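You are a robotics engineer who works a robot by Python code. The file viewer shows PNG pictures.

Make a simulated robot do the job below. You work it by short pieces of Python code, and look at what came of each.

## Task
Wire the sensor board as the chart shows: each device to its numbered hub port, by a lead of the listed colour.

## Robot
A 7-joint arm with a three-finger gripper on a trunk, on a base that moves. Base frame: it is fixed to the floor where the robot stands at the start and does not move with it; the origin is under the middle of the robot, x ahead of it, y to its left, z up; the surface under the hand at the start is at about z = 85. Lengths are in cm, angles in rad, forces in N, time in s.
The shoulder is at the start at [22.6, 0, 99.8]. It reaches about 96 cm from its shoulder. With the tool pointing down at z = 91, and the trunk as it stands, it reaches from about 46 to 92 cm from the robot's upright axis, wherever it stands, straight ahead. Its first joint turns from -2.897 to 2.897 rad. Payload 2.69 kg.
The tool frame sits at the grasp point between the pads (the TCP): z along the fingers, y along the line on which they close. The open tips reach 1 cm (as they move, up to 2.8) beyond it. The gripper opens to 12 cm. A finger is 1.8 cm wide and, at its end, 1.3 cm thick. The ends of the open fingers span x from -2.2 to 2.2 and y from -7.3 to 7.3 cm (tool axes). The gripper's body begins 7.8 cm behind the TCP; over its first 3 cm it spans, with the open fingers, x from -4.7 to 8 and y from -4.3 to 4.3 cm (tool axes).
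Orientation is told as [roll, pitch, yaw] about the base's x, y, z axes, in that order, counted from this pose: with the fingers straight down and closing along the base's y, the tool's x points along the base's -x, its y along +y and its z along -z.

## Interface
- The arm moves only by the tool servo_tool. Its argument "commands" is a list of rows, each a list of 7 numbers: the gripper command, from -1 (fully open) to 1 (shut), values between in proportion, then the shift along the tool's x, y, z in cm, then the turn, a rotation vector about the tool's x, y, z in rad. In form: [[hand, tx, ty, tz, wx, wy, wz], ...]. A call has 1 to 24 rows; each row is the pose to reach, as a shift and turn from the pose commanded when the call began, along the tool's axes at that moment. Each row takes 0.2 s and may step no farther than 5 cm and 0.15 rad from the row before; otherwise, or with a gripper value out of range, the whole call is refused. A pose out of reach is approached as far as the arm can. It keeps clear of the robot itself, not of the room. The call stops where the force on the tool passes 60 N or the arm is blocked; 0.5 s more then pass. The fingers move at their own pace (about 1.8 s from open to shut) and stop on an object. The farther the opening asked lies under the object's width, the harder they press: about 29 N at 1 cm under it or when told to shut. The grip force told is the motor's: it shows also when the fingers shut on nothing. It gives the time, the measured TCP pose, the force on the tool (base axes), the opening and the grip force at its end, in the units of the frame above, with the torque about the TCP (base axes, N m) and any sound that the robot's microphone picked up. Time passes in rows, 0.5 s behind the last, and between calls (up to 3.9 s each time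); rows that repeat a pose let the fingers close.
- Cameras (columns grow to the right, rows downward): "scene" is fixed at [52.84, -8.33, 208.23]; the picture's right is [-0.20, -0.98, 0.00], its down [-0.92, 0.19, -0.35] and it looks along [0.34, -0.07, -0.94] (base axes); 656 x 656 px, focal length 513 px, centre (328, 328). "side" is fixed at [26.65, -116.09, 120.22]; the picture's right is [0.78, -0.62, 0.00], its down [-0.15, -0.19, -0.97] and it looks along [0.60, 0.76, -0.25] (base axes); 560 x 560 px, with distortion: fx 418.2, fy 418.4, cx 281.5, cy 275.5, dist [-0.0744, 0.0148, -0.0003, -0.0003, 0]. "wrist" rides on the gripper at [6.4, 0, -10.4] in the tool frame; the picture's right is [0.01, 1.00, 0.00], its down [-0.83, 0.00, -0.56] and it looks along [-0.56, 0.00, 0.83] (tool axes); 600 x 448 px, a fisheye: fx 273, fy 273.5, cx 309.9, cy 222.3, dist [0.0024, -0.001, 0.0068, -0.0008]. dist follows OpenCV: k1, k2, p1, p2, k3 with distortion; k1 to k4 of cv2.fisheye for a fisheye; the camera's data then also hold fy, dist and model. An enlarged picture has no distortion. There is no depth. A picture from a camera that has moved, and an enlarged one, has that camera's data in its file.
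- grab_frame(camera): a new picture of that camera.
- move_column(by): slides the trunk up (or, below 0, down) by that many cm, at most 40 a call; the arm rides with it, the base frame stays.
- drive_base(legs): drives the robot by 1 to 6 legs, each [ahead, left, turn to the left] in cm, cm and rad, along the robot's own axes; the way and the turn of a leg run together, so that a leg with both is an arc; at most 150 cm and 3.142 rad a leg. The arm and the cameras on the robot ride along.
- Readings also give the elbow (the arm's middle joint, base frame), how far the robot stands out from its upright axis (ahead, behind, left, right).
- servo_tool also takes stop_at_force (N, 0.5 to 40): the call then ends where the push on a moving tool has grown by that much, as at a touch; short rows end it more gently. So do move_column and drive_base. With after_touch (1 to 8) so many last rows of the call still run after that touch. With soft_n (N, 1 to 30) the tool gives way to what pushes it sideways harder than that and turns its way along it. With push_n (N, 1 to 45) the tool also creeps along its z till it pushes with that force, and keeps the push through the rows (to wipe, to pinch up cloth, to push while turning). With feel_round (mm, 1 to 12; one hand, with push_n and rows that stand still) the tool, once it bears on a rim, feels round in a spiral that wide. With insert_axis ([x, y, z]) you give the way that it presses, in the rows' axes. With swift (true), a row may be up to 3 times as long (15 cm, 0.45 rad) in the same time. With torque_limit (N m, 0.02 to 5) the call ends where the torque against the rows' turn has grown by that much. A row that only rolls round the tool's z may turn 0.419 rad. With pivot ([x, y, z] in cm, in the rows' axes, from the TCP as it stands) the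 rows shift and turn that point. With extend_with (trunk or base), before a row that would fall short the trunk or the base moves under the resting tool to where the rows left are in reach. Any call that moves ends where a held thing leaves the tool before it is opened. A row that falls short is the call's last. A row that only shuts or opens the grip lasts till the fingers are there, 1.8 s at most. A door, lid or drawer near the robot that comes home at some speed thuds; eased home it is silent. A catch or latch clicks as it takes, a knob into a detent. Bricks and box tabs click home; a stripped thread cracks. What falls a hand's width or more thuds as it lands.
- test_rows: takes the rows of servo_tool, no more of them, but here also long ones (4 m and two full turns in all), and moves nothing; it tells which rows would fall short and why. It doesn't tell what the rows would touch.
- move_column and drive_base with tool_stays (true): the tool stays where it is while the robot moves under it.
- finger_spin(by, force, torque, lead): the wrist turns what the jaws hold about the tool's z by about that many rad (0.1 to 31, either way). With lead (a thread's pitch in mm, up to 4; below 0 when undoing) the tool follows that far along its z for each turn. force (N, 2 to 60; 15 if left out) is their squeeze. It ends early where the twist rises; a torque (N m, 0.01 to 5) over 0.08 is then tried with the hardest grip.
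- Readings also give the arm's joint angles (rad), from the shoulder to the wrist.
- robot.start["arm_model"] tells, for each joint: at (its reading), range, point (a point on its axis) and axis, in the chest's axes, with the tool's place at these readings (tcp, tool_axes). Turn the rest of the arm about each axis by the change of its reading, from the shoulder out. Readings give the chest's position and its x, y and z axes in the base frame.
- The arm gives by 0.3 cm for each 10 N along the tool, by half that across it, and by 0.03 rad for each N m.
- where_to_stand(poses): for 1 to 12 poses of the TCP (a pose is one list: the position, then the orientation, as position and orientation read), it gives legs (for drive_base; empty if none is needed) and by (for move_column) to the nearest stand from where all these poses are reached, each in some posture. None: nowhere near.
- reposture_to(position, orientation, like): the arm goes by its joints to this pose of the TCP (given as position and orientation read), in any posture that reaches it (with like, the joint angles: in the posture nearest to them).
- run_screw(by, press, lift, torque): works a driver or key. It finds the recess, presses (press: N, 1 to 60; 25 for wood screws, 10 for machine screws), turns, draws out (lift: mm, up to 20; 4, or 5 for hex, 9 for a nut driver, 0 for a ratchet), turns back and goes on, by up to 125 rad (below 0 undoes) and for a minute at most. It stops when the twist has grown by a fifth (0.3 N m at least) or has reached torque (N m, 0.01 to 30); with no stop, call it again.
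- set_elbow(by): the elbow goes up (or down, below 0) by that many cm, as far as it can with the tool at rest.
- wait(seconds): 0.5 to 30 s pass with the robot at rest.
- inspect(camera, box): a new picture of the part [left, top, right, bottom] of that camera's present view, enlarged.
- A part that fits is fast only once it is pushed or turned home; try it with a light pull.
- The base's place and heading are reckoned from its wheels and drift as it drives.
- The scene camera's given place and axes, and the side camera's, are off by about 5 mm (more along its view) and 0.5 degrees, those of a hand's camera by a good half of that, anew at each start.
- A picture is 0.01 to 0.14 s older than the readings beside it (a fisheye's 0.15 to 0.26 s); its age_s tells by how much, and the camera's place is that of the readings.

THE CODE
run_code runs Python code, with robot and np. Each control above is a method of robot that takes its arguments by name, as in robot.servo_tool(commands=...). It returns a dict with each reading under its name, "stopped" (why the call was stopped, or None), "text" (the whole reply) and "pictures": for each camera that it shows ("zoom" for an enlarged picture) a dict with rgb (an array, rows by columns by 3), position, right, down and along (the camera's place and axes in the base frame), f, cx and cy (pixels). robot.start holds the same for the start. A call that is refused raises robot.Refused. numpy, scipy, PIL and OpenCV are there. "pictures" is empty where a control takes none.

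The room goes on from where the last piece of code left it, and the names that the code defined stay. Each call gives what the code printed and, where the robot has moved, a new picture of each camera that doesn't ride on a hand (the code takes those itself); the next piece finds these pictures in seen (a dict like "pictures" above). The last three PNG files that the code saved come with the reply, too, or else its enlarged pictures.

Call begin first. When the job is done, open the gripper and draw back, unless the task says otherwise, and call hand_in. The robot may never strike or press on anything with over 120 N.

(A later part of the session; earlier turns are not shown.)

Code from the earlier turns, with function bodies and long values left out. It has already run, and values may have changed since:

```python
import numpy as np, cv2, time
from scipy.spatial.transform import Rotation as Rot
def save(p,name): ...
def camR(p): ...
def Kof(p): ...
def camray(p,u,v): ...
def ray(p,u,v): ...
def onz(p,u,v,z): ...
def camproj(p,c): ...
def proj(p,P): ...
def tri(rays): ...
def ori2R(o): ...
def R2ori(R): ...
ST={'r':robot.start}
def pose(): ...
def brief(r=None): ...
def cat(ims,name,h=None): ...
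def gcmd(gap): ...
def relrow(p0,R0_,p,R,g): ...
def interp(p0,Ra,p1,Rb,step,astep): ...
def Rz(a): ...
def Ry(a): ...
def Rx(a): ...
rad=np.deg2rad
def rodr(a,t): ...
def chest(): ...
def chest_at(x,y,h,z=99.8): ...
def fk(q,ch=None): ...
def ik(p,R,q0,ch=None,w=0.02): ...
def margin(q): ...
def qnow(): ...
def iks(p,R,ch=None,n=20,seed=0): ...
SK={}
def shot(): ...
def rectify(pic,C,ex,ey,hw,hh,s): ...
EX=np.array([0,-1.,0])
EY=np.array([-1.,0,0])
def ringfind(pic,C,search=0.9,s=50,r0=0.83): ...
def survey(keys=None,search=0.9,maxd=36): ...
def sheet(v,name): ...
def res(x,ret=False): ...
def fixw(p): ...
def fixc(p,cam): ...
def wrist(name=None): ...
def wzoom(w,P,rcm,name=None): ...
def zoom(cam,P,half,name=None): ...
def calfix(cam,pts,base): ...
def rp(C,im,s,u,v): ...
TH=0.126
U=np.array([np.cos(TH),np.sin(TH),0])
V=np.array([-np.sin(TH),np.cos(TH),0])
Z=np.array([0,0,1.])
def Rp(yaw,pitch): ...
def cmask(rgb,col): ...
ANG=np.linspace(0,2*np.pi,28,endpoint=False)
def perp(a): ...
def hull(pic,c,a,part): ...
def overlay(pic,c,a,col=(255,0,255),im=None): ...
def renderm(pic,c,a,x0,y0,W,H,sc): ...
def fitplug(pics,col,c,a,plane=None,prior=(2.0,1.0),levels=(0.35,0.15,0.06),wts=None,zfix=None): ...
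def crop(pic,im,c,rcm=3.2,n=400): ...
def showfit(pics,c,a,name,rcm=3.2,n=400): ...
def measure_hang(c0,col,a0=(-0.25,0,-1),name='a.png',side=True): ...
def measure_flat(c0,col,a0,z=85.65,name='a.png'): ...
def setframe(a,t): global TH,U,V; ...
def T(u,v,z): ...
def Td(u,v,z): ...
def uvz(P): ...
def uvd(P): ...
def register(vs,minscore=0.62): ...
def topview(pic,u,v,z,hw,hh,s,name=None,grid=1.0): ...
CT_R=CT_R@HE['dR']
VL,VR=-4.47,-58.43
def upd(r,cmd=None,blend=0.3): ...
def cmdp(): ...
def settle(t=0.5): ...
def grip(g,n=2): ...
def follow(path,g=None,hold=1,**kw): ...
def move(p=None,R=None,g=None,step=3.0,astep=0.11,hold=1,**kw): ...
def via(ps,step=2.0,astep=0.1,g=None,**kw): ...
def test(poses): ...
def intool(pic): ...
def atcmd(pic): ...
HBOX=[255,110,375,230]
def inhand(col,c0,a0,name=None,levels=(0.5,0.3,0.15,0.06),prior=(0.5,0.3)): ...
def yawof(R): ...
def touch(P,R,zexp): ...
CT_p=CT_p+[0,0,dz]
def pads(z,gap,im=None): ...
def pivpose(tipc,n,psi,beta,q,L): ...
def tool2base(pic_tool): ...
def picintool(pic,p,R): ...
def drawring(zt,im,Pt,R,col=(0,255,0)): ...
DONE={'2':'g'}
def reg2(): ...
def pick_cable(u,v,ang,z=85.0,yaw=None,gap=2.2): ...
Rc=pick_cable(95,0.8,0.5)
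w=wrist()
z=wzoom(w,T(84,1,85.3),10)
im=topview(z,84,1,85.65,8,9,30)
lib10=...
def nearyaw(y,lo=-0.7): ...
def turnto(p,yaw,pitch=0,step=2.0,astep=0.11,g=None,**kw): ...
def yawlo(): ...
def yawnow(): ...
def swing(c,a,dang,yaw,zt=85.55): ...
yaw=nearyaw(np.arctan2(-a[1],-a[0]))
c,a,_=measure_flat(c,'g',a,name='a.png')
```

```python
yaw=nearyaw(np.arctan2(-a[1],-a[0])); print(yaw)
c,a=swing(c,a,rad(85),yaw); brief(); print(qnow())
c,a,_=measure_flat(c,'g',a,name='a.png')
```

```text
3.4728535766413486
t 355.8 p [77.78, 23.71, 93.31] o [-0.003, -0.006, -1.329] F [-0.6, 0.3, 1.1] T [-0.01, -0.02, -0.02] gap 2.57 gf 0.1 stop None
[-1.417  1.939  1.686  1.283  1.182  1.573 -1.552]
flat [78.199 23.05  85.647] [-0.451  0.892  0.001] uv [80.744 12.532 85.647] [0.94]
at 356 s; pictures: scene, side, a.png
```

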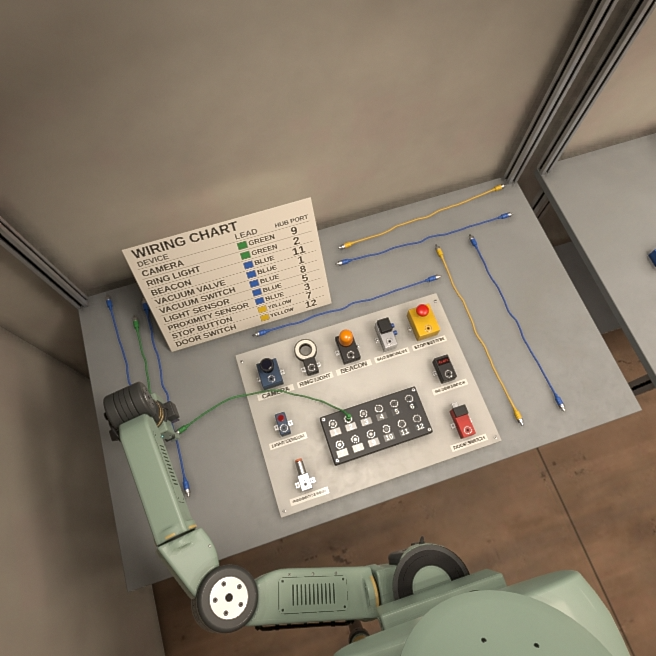

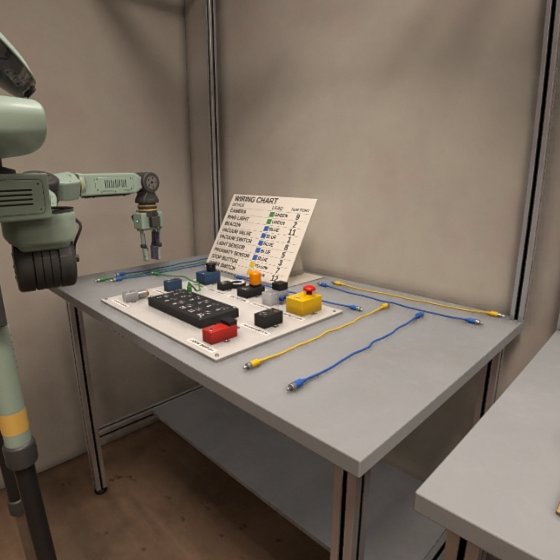

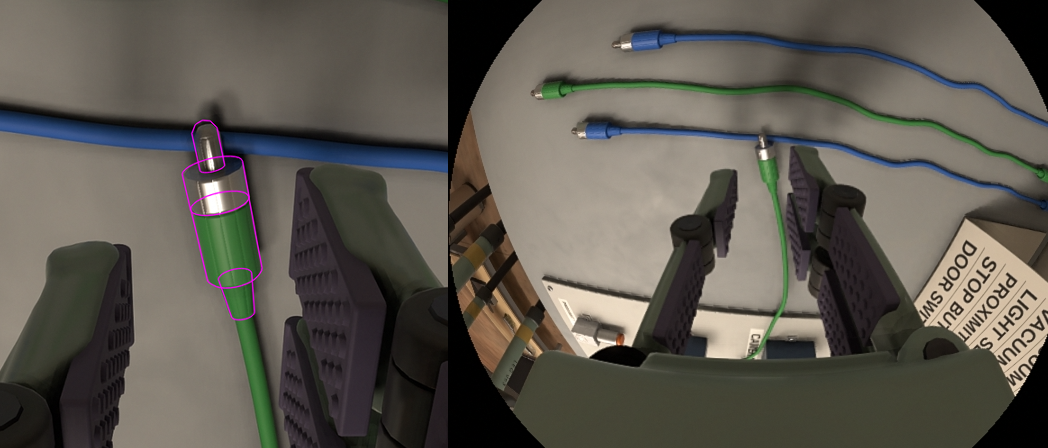

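```python
lib11=r'''
H={}
def pick(c,a,col,z0=85.0,name='b.png',lo=-0.7,hover=True):
    yaw=nearyaw(np.arctan2(-a[1],-a[0]),lo); Rg=Rp(yaw,0); Pg=c-Rg[:,0]*1.08
    if hover:
        turnto([Pg[0],Pg[1],z0+9],yaw,g=gcmd(2.6)); move([Pg[0],Pg[1],z0+5.2],step=1.5); settle()
    w=wrist(); zw=atcmd(wzoom(w,c,5.5))
    c,a,io=fitplug([zw],col,c,a,plane=(np.array([0,0,z0+0.65]),Z,100),levels=(0.6,0.3,0.15,0.06))
    im0=crop(zw,overlay(zw,c,a),c,5,450); print('flat',uvz(c),uvd(a),io)
    if io[0]<0.68: save(im0,name); raise Exception('poor fit')
    yaw=nearyaw(np.arctan2(-a[1],-a[0]),yaw-np.pi); Rg=Rp(yaw,0); Pg=c-Rg[:,0]*1.08
    move([Pg[0],Pg[1],z0+4.6],Rg,step=0.8,hold=0); r=move([Pg[0],Pg[1],z0+2.92],Rg,step=0.5,stop_at_force=4)
    r=grip(gcmd(1.0),4); zq=0.5*(cmdp()[0][2]+r['position'][2])-z0-0.65; print('zq',round(zq,2),'gap',r['finger_gap'],'gf',r['gripper_force'],r['mean force'])
    move(cmdp()[0]+Z*2.5,step=0.8); settle()
    z=intool(robot.inspect(camera='wrist',box=HBOX)['pictures']['zoom'])
    c2,a2,io=fitplug([z],col,[1.08,0,zq],[1,0,0],plane=(np.array([0,0,zq]),Z,300),levels=(0.3,0.15,0.06))
    print('in hand',c2,a2,io,'gap',ST['r']['finger_gap']); cat([im0,overlay(z,c2,a2)],name,450)
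    H.update(col=col,x0=c2[0],zq=zq); return c2
def pivot(side,u,thf=12,name='c.png',travel=True):
    n=-V if side=='L' else V; tipc=T(u,VL+0.27 if side=='L' else VR-0.27,85.36)
    q=np.array([0.85,0,H['zq']]); L=H['x0']+2.3-0.27-0.85
    p0,Rq=pivpose(tipc,n,rad(65),rad(25),q,L)
    if travel:
        yaw=nearyaw(yawof(Rq)); turnto(p0-n*1.0+Z*3,yaw,0,step=1.5); turnto(p0-n*1.0+Z*2,yaw,-rad(25),astep=0.08)
    move(p0-n*0.5,Rq,step=0.5,stop_at_force=6)
    ps=np.linspace(65,0,23); bs=np.interp(ps,[0,30,65],[thf,25,25])
    arc=[pivpose(tipc,n,rad(a),rad(b),q,L) for a,b in zip(ps,bs)]
    r=follow(interp(*cmdp(),p0,Rq,0.15,0.1)+arc[:10],stop_at_force=15); F1=r['force']
    if not r['stopped']: r=follow(arc[10:],stop_at_force=15,hold=2)
    print('pivot F',F1,r['force'])
    move(cmdp()[0]-n*0.6+Z*0.1,step=0.3,hold=0); grip(1,3); move(cmdp()[0]+Z*4,step=1); settle(); print('gap',ST['r']['finger_gap'])
    return estimate(thf,name=name)
def feats(z,xc,th,zc,y=0.02):
    a=np.array([np.sin(th),0,np.cos(th)]); c=np.array([xc,y,zc])
    return np.array([hull(z,c,a,'collar')[:,1].min(),hull(z,c,a,'body')[:,1].min(),hull(z,c,a,'cone')[:,1].max()]),c,a
def estimate(th0,name='c.png',force=None,tol=7):
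    z=intool(robot.inspect(camera='wrist',box=HBOX)['pictures']['zoom']); M=cmask(z['rgb'],H['col']); s=H['x0']-0.85
    u0=int(proj(z,np.array([1.0,0.02,3.0]))[0]); pr=M[:,u0-12:u0+13].mean(1)
    f0=feats(z,0.85+s*np.sin(rad(th0)),rad(th0),H['zq']+s)[0]
    lo=int(f0[1])-45; run=np.convolve(pr>0.6,np.ones(25),'valid')>=22; vb=lo+np.argmax(run[lo:])
    vb=vb-3+np.argmax(pr[vb-3:]>0.5)-0.5
    run=np.convolve(pr<0.3,np.ones(8),'valid')>=8; ve=int(vb+170+np.argmax(run[int(vb)+170:])) if run[int(vb)+170:].any() else 999
    def solve(th):
        zc=H['zq']+s*np.cos(th); xs=np.linspace(0,1.8,19); xc=np.interp(vb,[feats(z,x,th,zc)[0][1] for x in xs][::-1],xs[::-1]); return feats(z,xc,th,zc)
    ths=np.arange(-6,36,2.0); thm=np.interp(ve,[solve(rad(t))[0][2] for t in ths],ths)
    th=force if force is not None else (thm if abs(thm-th0)<tol else th0)
    f,c,a=solve(rad(th)); im=overlay(z,c,a)
    print('boundary',vb,'cone end',ve,'theta meas',round(thm,1),'used',round(th,1),'c',c,'tip',c+2.3*a)
    H.update(th=rad(th),tip=c+2.3*a,c=c,a=a)
    if name: cat([z['rgb'][100:550,100:500],im[100:550,100:500]],name)
    return z
'''
open('lib11.py','w').write(lib11); exec(lib11)
pick(c,a,'g')
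# to the left edge, keeping the cable clear of the pin
turnto(T(70,6,93),3.4,step=1.5); turnto(T(62,0,92),1.7,step=1.5); settle(); w=wrist('w.png'); print(qnow())
```

```text
flat [80.902 12.551 85.648] [-0.325  0.946 -0.   ] [0.94]
STOPPED stopped in row 5: the force on the tool changed by as much as was asked; the commanded pose now lies on the row's line, as far along as the tool got
zq 2.59 gap 1.32 gf 7.1 [0.21, 0.36, 0.74]
in hand [ 1.007 -0.014  2.588] [ 0.998 -0.063  0.   ] [0.91] gap 1.32
[-1.934  1.717  1.285  2.169  1.286  1.719  1.264]
at 372 s; pictures: scene, side, b.png, w.png
```

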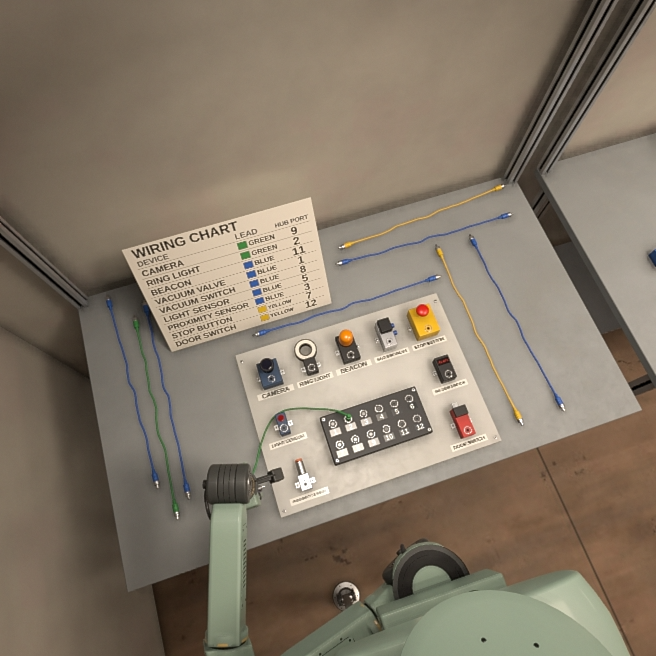

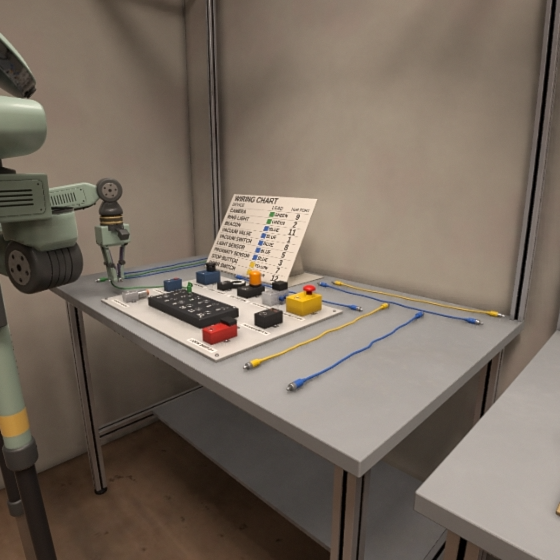

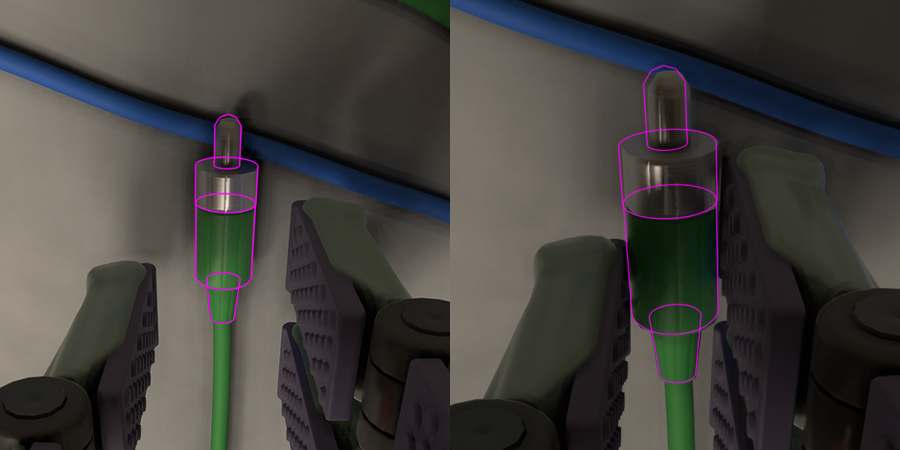

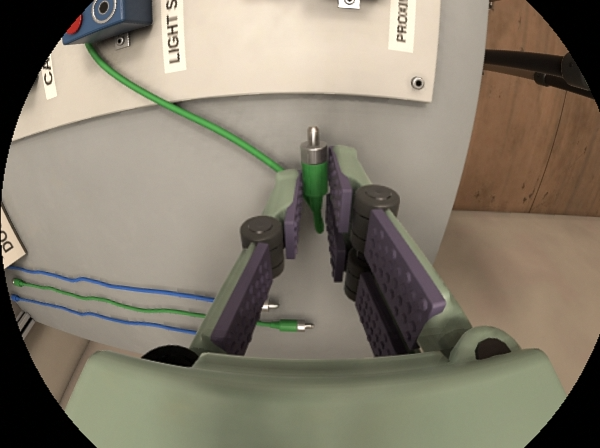

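```python
turnto(T(62,1,91),2.3,step=1.5); move(T(62,1,88.5),step=0.7,stop_at_force=4); settle(); brief()
w=wrist(); z=robot.inspect(camera='wrist',box=[210,90,410,290])['pictures']['zoom']; cat([w,z],'a.png')
```

```text
t 378.1 p [61.06, 9.16, 88.41] o [0.0, -0.002, 2.302] F [0.3, -0.8, -0.3] T [-0.01, -0.03, 0.01] gap 1.32 gf 6.6 stop None
at 378 s; pictures: scene, side, a.png
```

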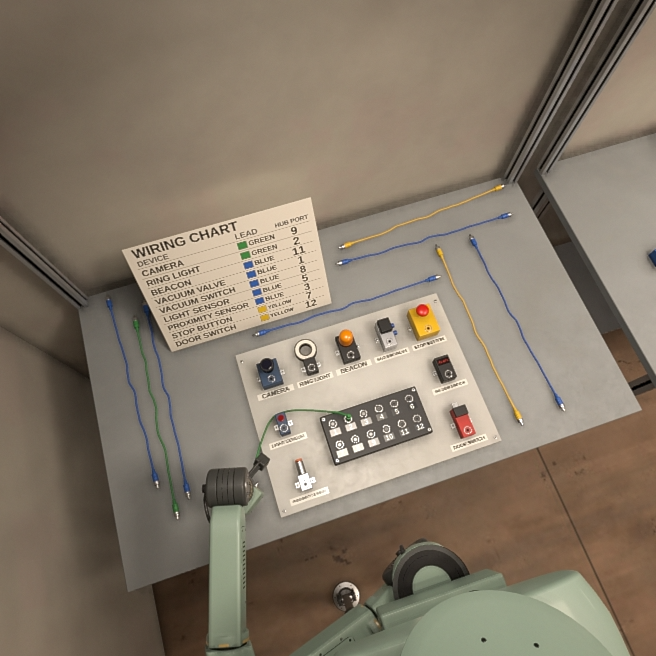

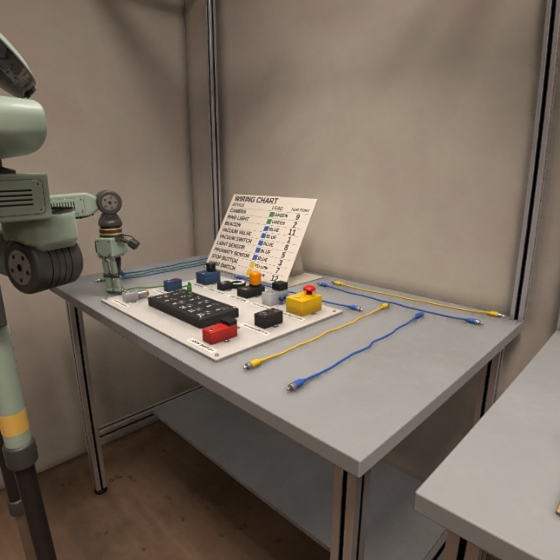

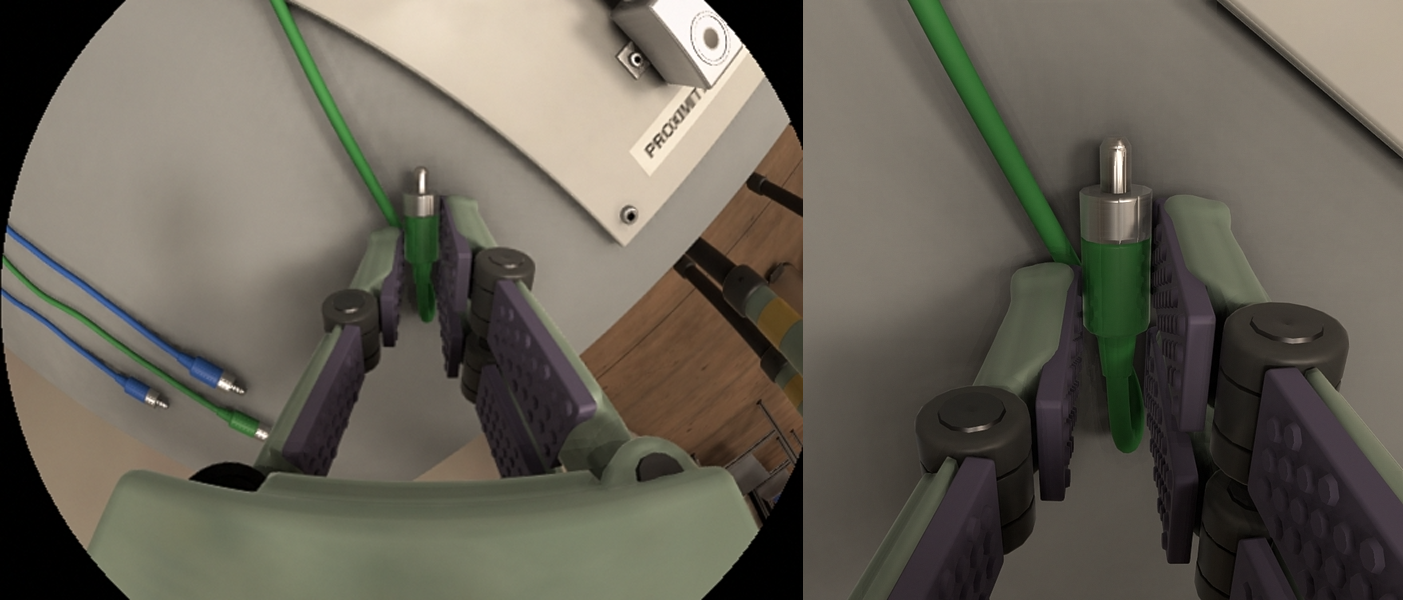

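```python
move(cmdp()[0]+Z*3,step=1)
z=pivot('L',61); print(qnow())
```

```text
pivot F [-0.6, 2.3, -1.1] [0.8, 1.7, -0.5]
gap 1.25
boundary 254.5 cone end 545 theta meas 34.0 used 12 c [0.722 0.02  2.742] tip [1.2   0.02  4.992]
[-1.906  1.826  1.208  2.332  1.316  1.747  1.084]
at 394 s; pictures: scene, side, c.png
```

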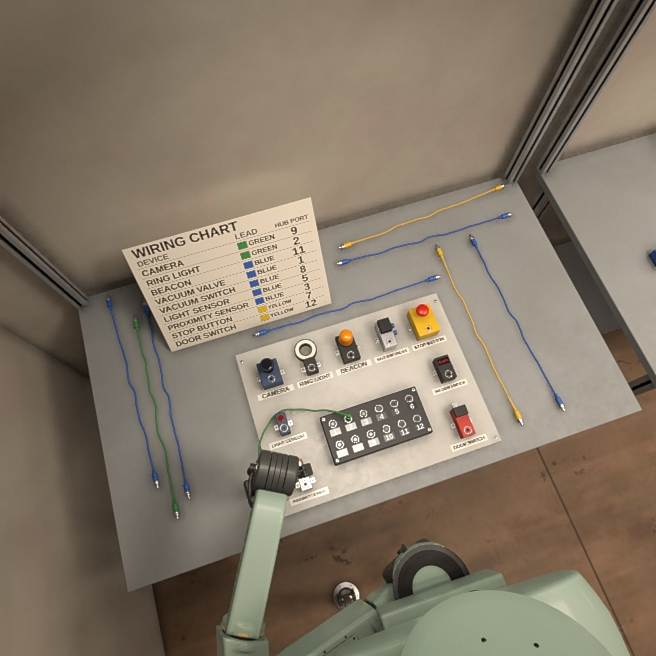

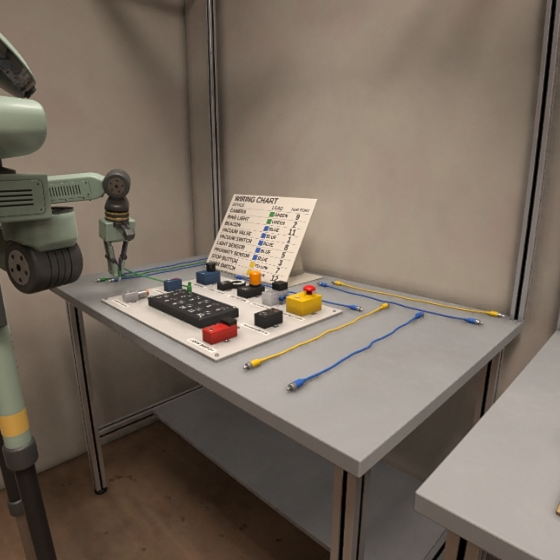

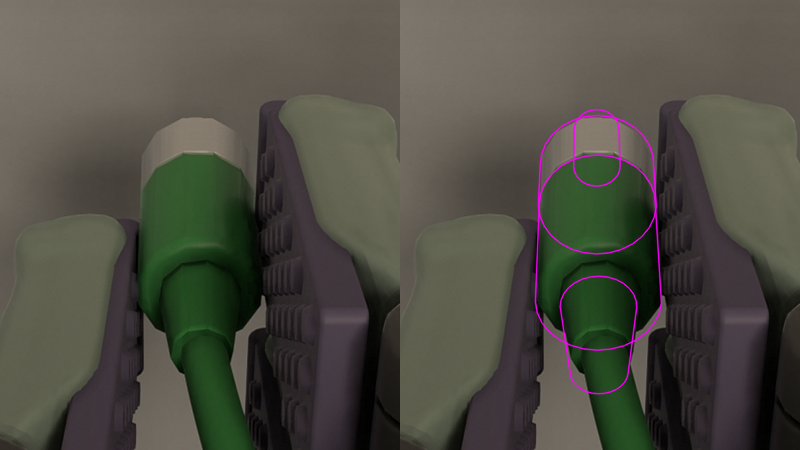

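```python
lib12=r'''
def feats(z,xc,th,zc,y=0.02):
    a=np.array([np.sin(th),0,np.cos(th)]); c=np.array([xc,y,zc])
    return np.array([hull(z,c,a,'collar')[:,1].min(),hull(z,c,a,'body')[:,1].min(),hull(z,c,a,'cone')[:,1].min()]),c,a
def estimate(th0,name='c.png',force=None,tol=9,vbf=None):
    z=intool(robot.inspect(camera='wrist',box=HBOX)['pictures']['zoom']); M=cmask(z['rgb'],H['col']); s=H['x0']-0.85
    u0=int(proj(z,np.array([1.0,0.02,3.0]))[0]); pr=M[:,u0-12:u0+13].mean(1)
    f0=feats(z,0.85+s*np.sin(rad(th0)),rad(th0),H['zq']+s)[0]
    lo=int(f0[1])-45; run=np.convolve(pr>0.6,np.ones(25),'valid')>=22; vb=lo+np.argmax(run[lo:])
    vb=vb-3+np.argmax(pr[vb-3:]>0.5)-0.5
    if vbf: vb=vbf
    ch={'g':1,'b':2,'y':0}[H['col']]; I=np.log(cv2.GaussianBlur(z['rgb'][...,ch].astype(np.float32),(0,0),0.8)[:,u0-10:u0+11].mean(1)+5)
    g=np.r_[0,0,I[4:]-I[:-4],0,0]; a0=int(vb+85); ve=a0+int(np.argmin(g[a0:a0+75]))
    def solve(th):
        zc=H['zq']+s*np.cos(th); xs=np.linspace(-0.3,1.8,22); xc=np.interp(vb,[feats(z,x,th,zc)[0][1] for x in xs][::-1],xs[::-1]); return feats(z,xc,th,zc)
    ths=np.arange(-6,36,2.0); thm=np.interp(ve,[solve(rad(t))[0][2] for t in ths],ths)-0.7
    th=force if force is not None else (thm if abs(thm-th0)<tol else th0)
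    f,c,a=solve(rad(th)); im=overlay(z,c,a)
    print('boundary',vb,'cone base',ve,'theta meas',round(thm,1),'used',round(th,1),'c',c,'tip',c+2.3*a)
    H.update(th=rad(th),tip=c+2.3*a,c=c,a=a)
    if name: cat([z['rgb'][130:510,130:470],im[130:510,130:470]],name)
    return z
def drawring(zt,im,Pt,R,col=(0,255,0)):
    for r_ in (0.83,0.3):
        C=Pt+r_*(np.outer(np.cos(ANG),R.T@U)+np.outer(np.sin(ANG),R.T@V)); cv2.polylines(im,[np.round((proj(zt,C)-.5)*16).astype(np.int32)],True,col,1,cv2.LINE_AA,4)
    return im
def sockfind(z,C,search=0.5,s=50):
    """centre of a socket by its ring and dark hole, whatever their brightness"""
    hw=search+1.1; im=rectify(z,C,EX,EY,hw,hw,s); g=np.log(cv2.GaussianBlur(im.astype(np.float32).mean(2),(0,0),0.9)+15)
    gx=cv2.Sobel(g,cv2.CV_32F,1,0)/8; gy=cv2.Sobel(g,cv2.CV_32F,0,1)/8; mag=np.hypot(gx,gy); wt=np.minimum(mag,0.03)/0.03/(mag+1e-6)**2
    c2=(gx*gx-gy*gy)*wt; s2=2*gx*gy*wt
    n=int(1.05*s); Y,X=np.mgrid[-n:n+1,-n:n+1]; rr=np.hypot(X,Y)/s; an=np.arctan2(Y,X)
    Wt=sum(np.exp(-((rr-r)/0.025)**2)*w for r,w in [(0.885,1),(0.76,1),(0.39,1.5),(0.325,1.5)]); Wt/=Wt.sum()
    m=cv2.matchTemplate(c2.astype(np.float32),(Wt*np.cos(2*an)).astype(np.float32),cv2.TM_CCORR)+cv2.matchTemplate(s2.astype(np.float32),(Wt*np.sin(2*an)).astype(np.float32),cv2.TM_CCORR)
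    m=cv2.GaussianBlur(m,(0,0),1.0); _,mx,_,(i,j)=cv2.minMaxLoc(m); c=(im.shape[0]-1)/2
    return np.array(C)+EX*(i+n-c)/s+EY*(j+n-c)/s,mx
def hover(k,yaw,h=2.6,name='a.png',sidepic=True):
    """pin above the socket, offset to the camera's far side so that the whole ring shows"""
    Ri=Rp(yaw,-H['th']); xh=Rz(yaw)@np.array([-1.,0,0])
    move(SK[k]+Z*h-Ri@H['tip'],Ri,step=1.0); settle(0.6)
    zz=robot.inspect(camera='wrist',box=[240,80,390,230])['pictures']['zoom']; zt=intool(zz); p=cmdp()[0]; R=camR(fixw(zz))@CT_R.T
    zb=dict(zt); zb['position']=p+R@CT_p; Rc=R@CT_R; zb['right'],zb['down'],zb['along']=Rc[:,0],Rc[:,1],Rc[:,2]
    P,sc_=sockfind(zb,SK[k]); print('socket',k,'offset',uvd(P-SK[k])[:2],'score',round(sc_,2))
    im=drawring(zt,overlay(zt,H['c'],H['a']),R.T@(P-p),R)
    H.update(k=k,Ri=Ri,tgt=P,score=sc_)
    ims=[im]+([zoom('side',SK[k]+Z*2.7,19)] if sidepic else [])
    cat(ims,name,560); return P
'''
open('lib12.py','w').write(lib12); exec(lib12)
estimate(7)
turnto(T(68,-6,99),1.7,-H['th'],step=1.5); turnto(T(83,-20,99),TH,-H['th'],step=1.5)
hover('ring',TH); brief()
```

```text
boundary 254.5 cone base 360 theta meas 5.1 used 5.1 c [0.738 0.02  2.745] tip [0.94  0.02  5.036]
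socket ring offset [0.103 0.168] score 0.84
t 401.3 p [87.24, -10.04, 95.87] o [0.003, -0.086, 0.133] F [0.6, -0.7, -1.4] T [0.01, 0.01, 0.01] gap 1.25 gf 25.9 stop None
at 401 s; pictures: scene, side, c.png, a.png
```

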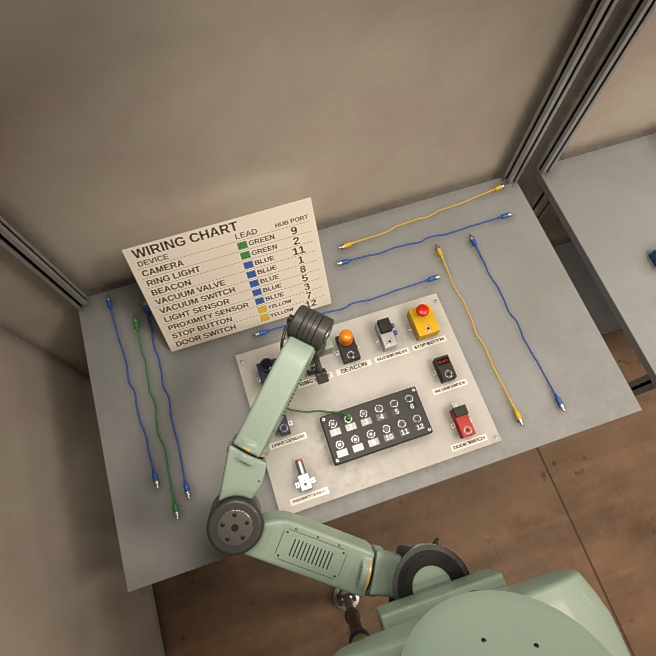

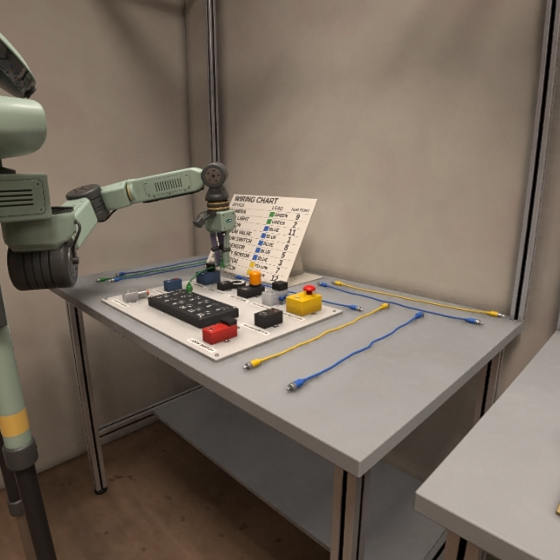

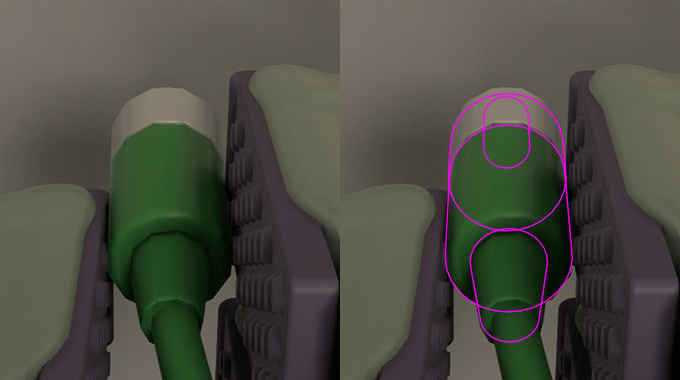

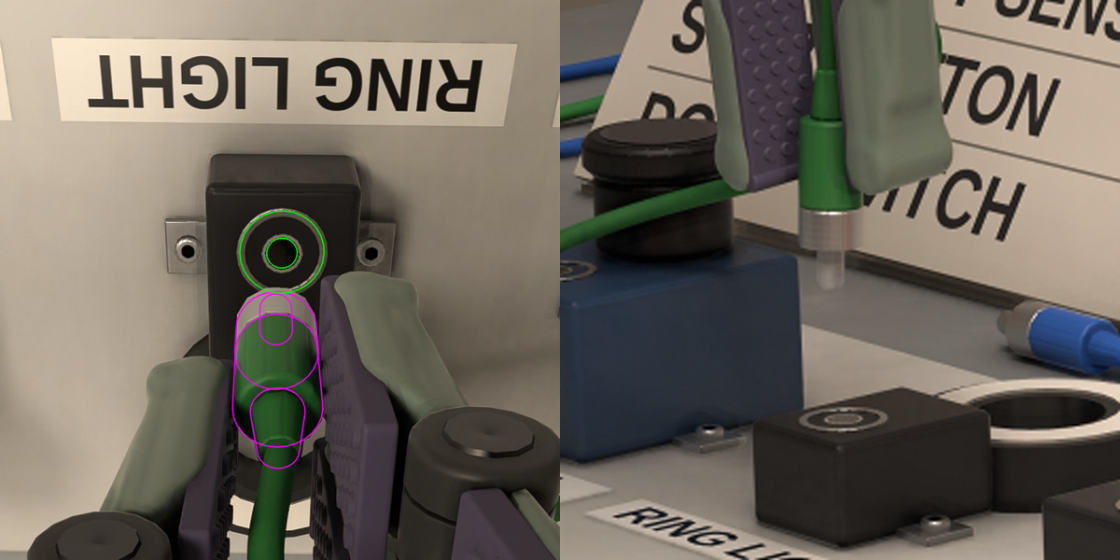

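```python
lib13=r'''
def heard(r): return [l for l in r['text'].split('\n') if 'heard' in l]
def insert(name='b.png',rel=True,gapopen=2.0):
    k=H['k']; Ri=H['Ri']; tip=H['tip']+[0.06,-0.02,0]; tgt=H['tgt'].copy(); snd=[]
    def go(d,**kw):
        r=follow(interp(*cmdp(),tgt+Z*d-Ri@tip,Ri,kw.pop('step',0.15),0.1),hold=2,**kw); snd.extend(heard(r))
        F=np.array(r.get('mean force',r['force'])); dep=(pose()[0]+pose()[1]@tip)[2]-tgt[2]
        print('  d',round(d,2),'tip',round(dep,2),'F',uvd(F).round(1),heard(r)); return r,F,dep
    r,F,dep=go(0.35,step=0.5,stop_at_force=4)
    if r['stopped']: print('met something above the socket'); return False
    ST['noblend']=True
    try:
        r,F,dep=go(-0.45)
        for it in range(3):
            if np.hypot(*F[:2])>1.5: tgt[:2]+=np.clip(F[:2]/40,-0.12,0.12); r,F,dep=go(-0.45)
        if F[2]>5.5:
            print('on the rim?'); r,F,dep=go(0.4); return False
        r,F,dep=go(-1.0,stop_at_force=16)
        if np.hypot(*F[:2])>1.5: tgt[:2]+=np.clip(F[:2]/40,-0.12,0.12)
        if r['stopped'] or F[2]>12: print('stiff'); r,F,dep=go(0.4); return False
        d=-1.55; r,F,dep=go(d,step=0.1)
        while F[2]<16 and d>-2.5:
            if np.hypot(*F[:2])>2: tgt[:2]+=np.clip(F[:2]/45,-0.1,0.1)
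            d-=float(np.clip((17.5-F[2])/22,0.1,0.35)); r,F,dep=go(d,step=0.1)
        d0=d+F[2]/25; dep0=dep
        r,F,dep=go(d0+0.08); 
        if F[2]>-1.5: d0+=0.1; r,F,dep=go(d0+0.08)
        ok=any('snap' in s for s in snd) and F[2]<-1.2
        print('snap' if any('snap' in s for s in snd) else 'NO SNAP','pull',round(F[2],1),'depth',round(dep0,2),'lateral fix',uvd(tgt-H['tgt'])[:2])
        r,F,dep=go(d0-0.15)
    finally: ST['noblend']=False
    if ok and rel:
        DONE[k]=H['col']; grip(gcmd(gapopen),3); r=move(cmdp()[0]+Z*4.5,step=0.6,stop_at_force=4); 
        if not r['stopped']: r=move(cmdp()[0]+Z*7,step=1.5,stop_at_force=3)
        settle()
    cat([zoom('side',SK[k]+Z*2.5,26),wrist()],name,500)
    return ok
def upd(r,cmd=None,blend=0.3):
    if 'position' not in r: return r
    ST['r']=r; pm,Rm=pose()
    if cmd is None or r['stopped'] or 'out of reach' in r['text']: ST['cmd']=(pm,Rm)
    else:
        p,R=cmd
        if np.linalg.norm(r['force'])<2.2 and not ST.get('noblend'):
            if np.linalg.norm(pm-p)>0.6: blend=1.0
            p=p+blend*(pm-p); R=R@Rot.from_rotvec(blend*Rot.from_matrix(R.T@Rm).as_rotvec()).as_matrix()
        ST['cmd']=(p,R)
    return r
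'''
open('lib13.py','w').write(lib13); exec(lib13)
ST['noblend']=True
print(insert()); ST['noblend']=False
```

```text
d 0.35 tip 0.45 F [ 0.3 -0.1 -0. ] []
  d -0.45 tip -0.41 F [ 0.4 -0.2  2.4] []
  d -1.0 tip -0.66 F [ 1.8 -0.4  8.6] []
  d -1.55 tip -1.12 F [1.6 0.  9.6] ['heard: snap']
  d -1.9 tip -1.13 F [ 1.2  0.6 17.2] []
  d -1.13 tip -1.14 F [ 0.6 -0.5  0.1] []
  d -1.03 tip -1.13 F [-0.7 -2.  -2.5] []
snap pull -2.5 depth -1.13 lateral fix [ 0.044 -0.01 ]
  d -1.26 tip -1.13 F [-0.1 -1.   1.8] []
True
at 423 s; pictures: scene, side, b.png
```

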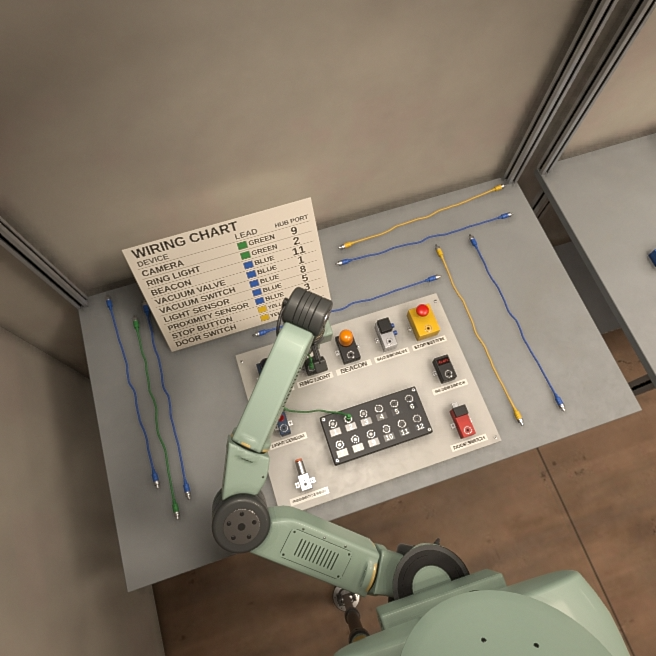

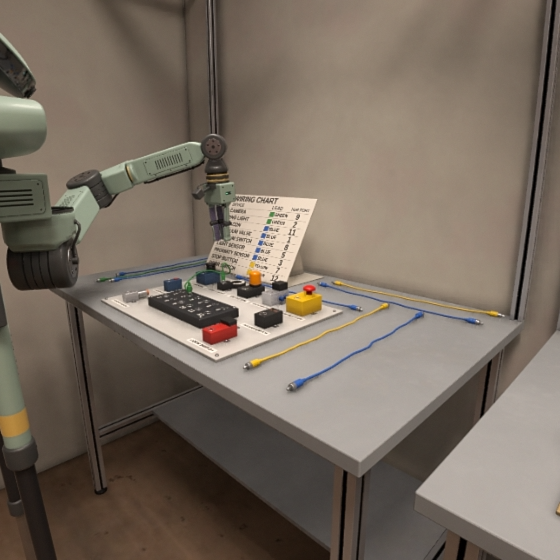

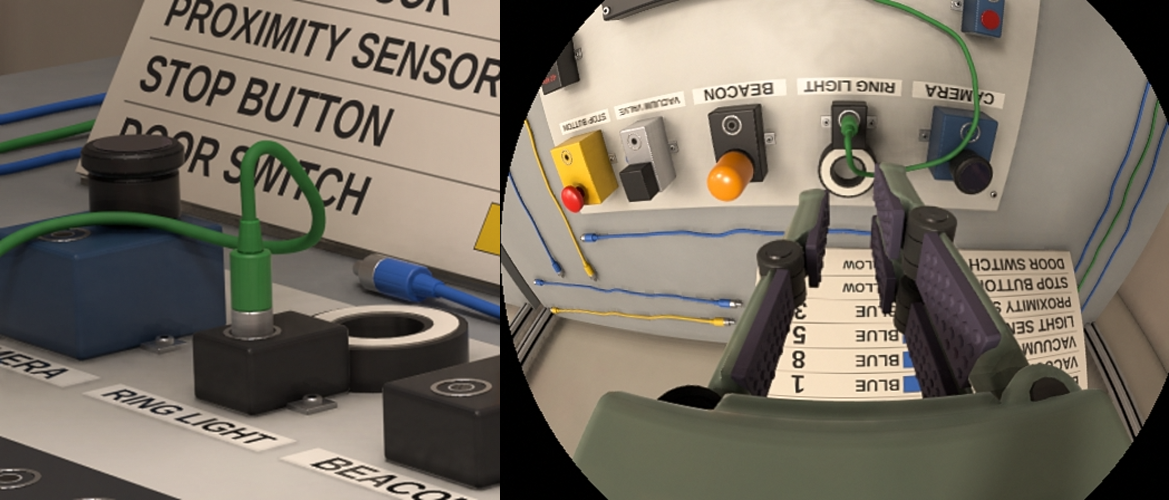

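```python
turnto(T(72,-2,104),TH,0,g=gcmd(2.6))
c=T(67.6,14.3,85.65); a=Td(-1,0,0)
pick(c,a,'b')
turnto(T(56,13,91),0.5,step=1.2); turnto(T(56,3,91),1.2,step=1.2)
z=pivot('L',61,thf=16); H0=dict(H); estimate(10)
```

```text
SHORT t: 427.8
position: [68.08, 17.41, 97.6]
orientation: [-0.002, -0.001, 0.133]
force: [0.1, -1.3, 0.3]
torque: [0.05, 0.0, 0.01]
finger_gap: 2.59
gripper_force: 0.0
joint angles: [-1.642, 1.592, 1.129, 1.717, 1.477, 2.002, 3.014]
elbow: [35.23, 13.81, 105.69]
out of reach, approached as far as the arm can: row 7 (row 7: joint 6, 7 at its end (1 is at the shoulder); short by 1.5 cm and 0.0 rad)
joints allow a turn about the tool's z of: [0.0, -5.585]
trunk travel left (down, up): [-60.6, 0.7]
robot x, y, heading: [16.31, -24.72, 0.101]
stands out: [60.7, 30.6, 43.4, 30.6]
chest position: [28.75, -23.21, 103.5]
chest axes: [[0.9944, 0.1058, 0.0001], [-0.1058, 0.9944, 0.0002], [-0.0001, -0.0002, 1.0]]
SHORT t: 428.3
position: [67.79, 17.88, 97.02]
orientation: [-0.01, 0.004, 0.149]
force: [0.4, 0.4, -0.2]
torque: [0.0, 0.0, 0.0]
finger_gap: 2.59
gripper_force: 0.0
joint angles: [-1.651, 1.583, 1.138, 1.714, 1.482, 2.0, 3.011]
elbow: [34.94, 13.8, 105.29]
out of reach, approached as far as the arm can: row 1 (row 1: joint 6, 7 at its end (1 is at the shoulder); short by 0.6 cm and 0.017 rad)
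joints allow a turn about the tool's z of: [0.0, -6.109]
trunk travel left (down, up): [-61.2, 0.1]
robot x, y, heading: [16.32, -24.71, 0.101]
stands out: [60.5, 30.6, 43.7, 30.6]
chest position: [28.77, -23.17, 103.49]
chest axes: [[0.9944, 0.1059, 0.0], [-0.1059, 0.9944, -0.0003], [0.0, 0.0003, 1.0]]
flat [67.256 14.192 85.649] [-1.     0.005 -0.003] [0.94]
SHORT t: 429.4
position: [67.57, 18.06, 96.52]
orientation: [-0.008, 0.004, 0.149]
force: [-0.3, 0.5, 0.6]
torque: [0.02, -0.01, -0.01]
finger_gap: 2.59
gripper_force: 0.1
joint angles: [-1.653, 1.576, 1.133, 1.714, 1.487, 2.005, 3.016]
elbow: [35.14, 13.45, 104.75]
out of reach, approached as far as the arm can: row 2 (row 2: joint 6, 7 at its end (1 is at the shoulder); short by 0.9 cm and 0.017 rad)
joints allow a turn about the tool's z of: [0.0, -6.109]
trunk travel left (down, up): [-61.2, 0.1]
robot x, y, heading: [16.32, -24.71, 0.101]
stands out: [60.3, 30.6, 43.7, 30.6]
chest position: [28.85, -23.27, 102.92]
chest axes: [[0.9944, 0.1058, 0.0002], [-0.1058, 0.9944, 0.0001], [-0.0001, -0.0001, 1.0]]
SHORT t: 430.4
position: [67.41, 18.21, 95.61]
orientation: [-0.001, 0.0, 0.157]
force: [0.5, -0.1, -0.5]
torque: [0.05, -0.01, 0.03]
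finger_gap: 2.59
gripper_force: 0.0
joint angles: [-1.66, 1.571, 1.133, 1.721, 1.501, 2.004, 3.012]
elbow: [34.88, 13.44, 103.72]
out of reach, approached as far as the arm can: row 3 (row 3: joint 6, 7 at its end (1 is at the shoulder); short by 0.6 cm and 0.017 rad)
joints allow a turn about the tool's z of: [0.0, -5.934]
trunk travel left (down, up): [-60.7, 0.6]
robot x, y, heading: [16.32, -24.72, 0.101]
stands out: [60.1, 30.6, 43.7, 30.6]
chest position: [28.94, -23.17, 102.25]
chest axes: [[0.9944, 0.1058, 0.0002], [-0.1058, 0.9944, 0.0001], [-0.0002, -0.0001, 1.0]]
zq 9.94 gap 1.01 gf 0.2 [-0.07, 0.01, -0.04]
in hand [-2.312 -0.001  9.939] [ 1.    -0.015 -0.002] [0.0] gap 0.97
pivot F [0.2, -0.2, 0.1] [0.2, -0.6, -0.2]
gap 0.0
boundary 154.5 cone base 302 theta meas 33.3 used 16 c [0.608 0.02  6.897] tip [1.242 0.02  9.108]
boundary 131.5 cone base 256 theta meas 33.3 used 10 c [0.948 0.02  6.823] tip [1.347 0.02  9.088]
at 454 s; pictures: scene, side, b.png, c.png
```

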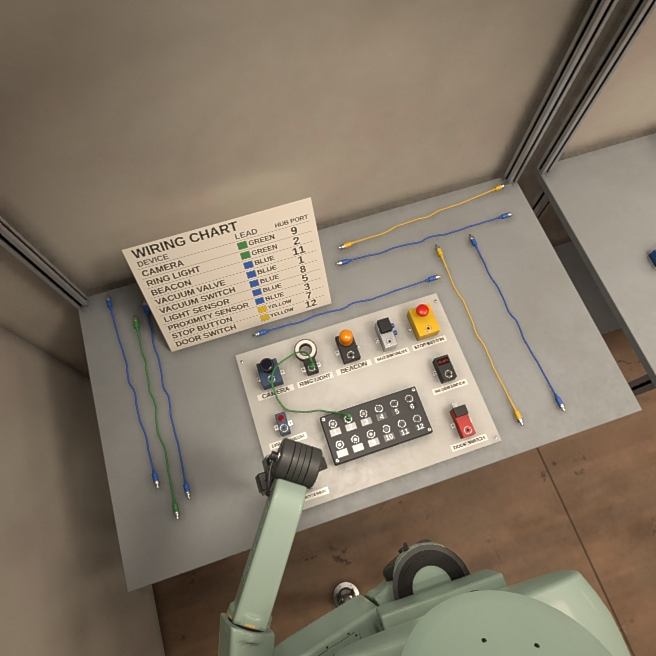

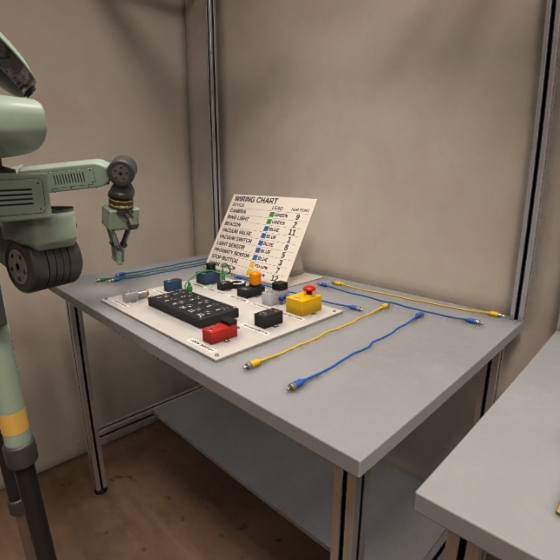

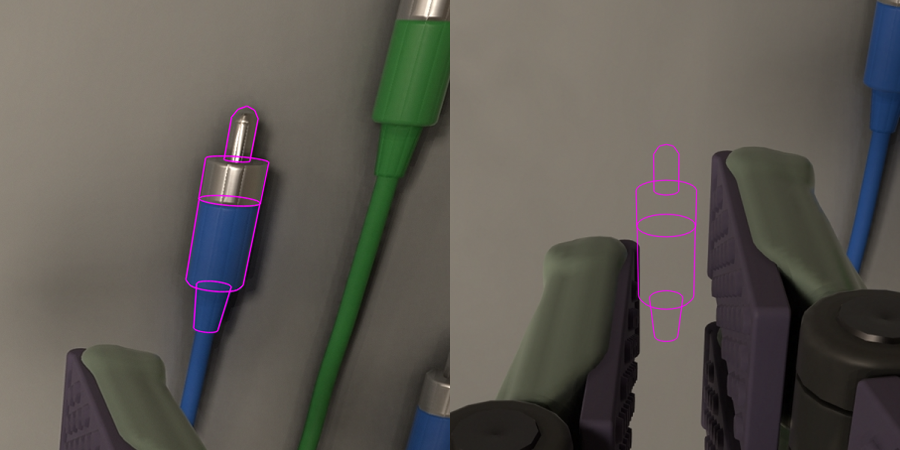

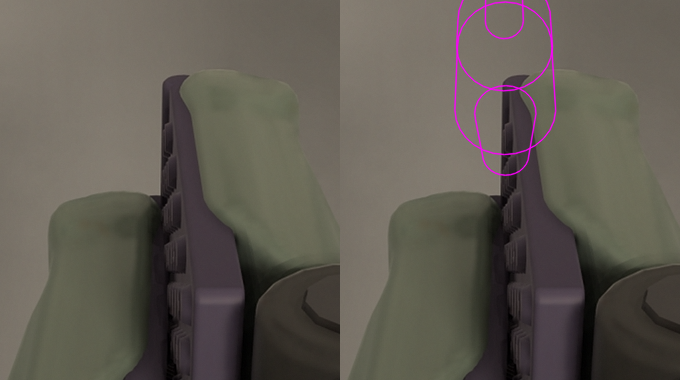

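```python
lib14=r'''
class Halt(Exception): pass
_follow=follow if not hasattr(follow,'wrapped') else follow.wrapped
def follow(path,g=None,hold=1,**kw):
    r=_follow(path,g,hold,**kw)
    if r['stopped']=='short' or (r['stopped'] and 'as much as was asked' not in r['stopped']): raise Halt(r['stopped'])
    return r
follow.wrapped=_follow
def azf(p,pitchvec=None):
    cp,cR=chest(); S=cp+cR@[10,0,0]; W=np.array(p,float)+Z*23.5 if pitchvec is None else np.array(p,float)-23.5*pitchvec
    d=W-S; hd=np.hypot(*d[:2]); L=np.linalg.norm(d); e=np.sqrt(max(0,36.2**2-L*L/4))
    return np.arctan2(d[1],d[0])-np.arctan2(e*0.99,hd/2)
def q7at(p,yaw): return 3.06+azf(p)-yaw
def fityaw(p,yaw,lim=2.8):
    """the same heading, unwrapped into joint 7's range, and clamped to it"""
    y=nearyaw(yaw,3.06+azf(p)-np.pi); q=q7at(p,y)
    return y+(q-np.clip(q,-lim,lim)), y
def yawlo():
    r=ST['r']; p,R=cmdp(); d=p-23.5*R[:,2]-np.array(r['elbow'])
    return 3.04+np.arctan2(d[1],d[0])-qnow()[6]-np.pi
def pick(c,a,col,z0=85.0,name='b.png',hover=True,gap=2.6,x0=1.08):
    def aim(c,a):
        y,y0=fityaw(c,np.arctan2(-a[1],-a[0]))
        if abs(y-y0)>0.45: raise Halt('yaw')
        Rg=Rp(y,0); return y,Rg,c-Rg[:,0]*x0,abs(y-y0)
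    yaw,Rg,Pg,off=aim(c,a); gp=gap+2.2*off
    if hover:
        turnto([Pg[0],Pg[1],max(z0+9,min(cmdp()[0][2],z0+13))],yaw,g=gcmd(gp)); move([Pg[0],Pg[1],z0+5.2],step=1.5); settle()
    w=wrist(); zw=atcmd(wzoom(w,c,5.5))
    c,a,io=fitplug([zw],col,c,a,plane=(np.array([0,0,z0+0.65]),Z,100),levels=(0.6,0.3,0.15,0.06))
    im0=crop(zw,overlay(zw,c,a),c,5,450); print('flat',uvz(c),uvd(a),io)
    if io[0]<0.68: save(im0,name); raise Halt('poor fit')
    y1=yaw; yaw,Rg,Pg,off=aim(c,a)
    if abs(yaw-y1)>1: save(im0,name); raise Halt('yaw wrap')
    move([Pg[0],Pg[1],z0+4.6],Rg,step=0.8,hold=0); r=move([Pg[0],Pg[1],z0+2.92],Rg,step=0.5,stop_at_force=4)
    zq=0.5*(cmdp()[0][2]+r['position'][2])-z0-0.65
    if zq>2.66: save(im0,name); raise Halt('too high %.2f'%zq)
    r=grip(gcmd(1.0),4); zq=0.5*(cmdp()[0][2]+r['position'][2])-z0-0.65; print('zq',round(zq,2),'gap',r['finger_gap'],'gf',r['gripper_force'],r['mean force'],'yaw off',round(off,2))
    move(cmdp()[0]+Z*2.5,step=0.8); settle()
    z=intool(robot.inspect(camera='wrist',box=HBOX)['pictures']['zoom'])
    c2,a2,io=fitplug([z],col,[x0,0,zq],[1,0,0],plane=(np.array([0,0,zq]),Z,300),levels=(0.3,0.15,0.06))
    print('in hand',c2,a2,io,'gap',ST['r']['finger_gap']); cat([im0,overlay(z,c2,a2)],name,400)
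    H.update(col=col,x0=c2[0],zq=zq)
    if io[0]<0.7 or not 1.15<ST['r']['finger_gap']<1.45 or not 0.7<c2[0]<1.45: raise Halt('grip check')
    return c2
'''
open('lib14.py','w').write(lib14); exec(lib14)
print(yawnow(),qnow())
turnto(T(64,0,100),1.2,0,g=gcmd(3))
pick(T(67.25,14.2,85.65),Td(-1,0,0),'b'); print(qnow())
```

```text
1.699606606319044 [-1.852  1.887  1.103  2.346  1.255  1.822  0.995]
flat [67.228 14.231 85.651] [-1.     0.013 -0.003] [0.93]
zq 2.21 gap 1.37 gf 9.1 [-0.09, 0.05, 0.06] yaw off 0.25
in hand [ 1.052 -0.031  2.211] [ 0.994 -0.109  0.   ] [0.94] gap 1.33
[-1.784  1.868  1.56   1.667  1.274  1.552 -2.787]
at 473 s; pictures: scene, side, b.png
```

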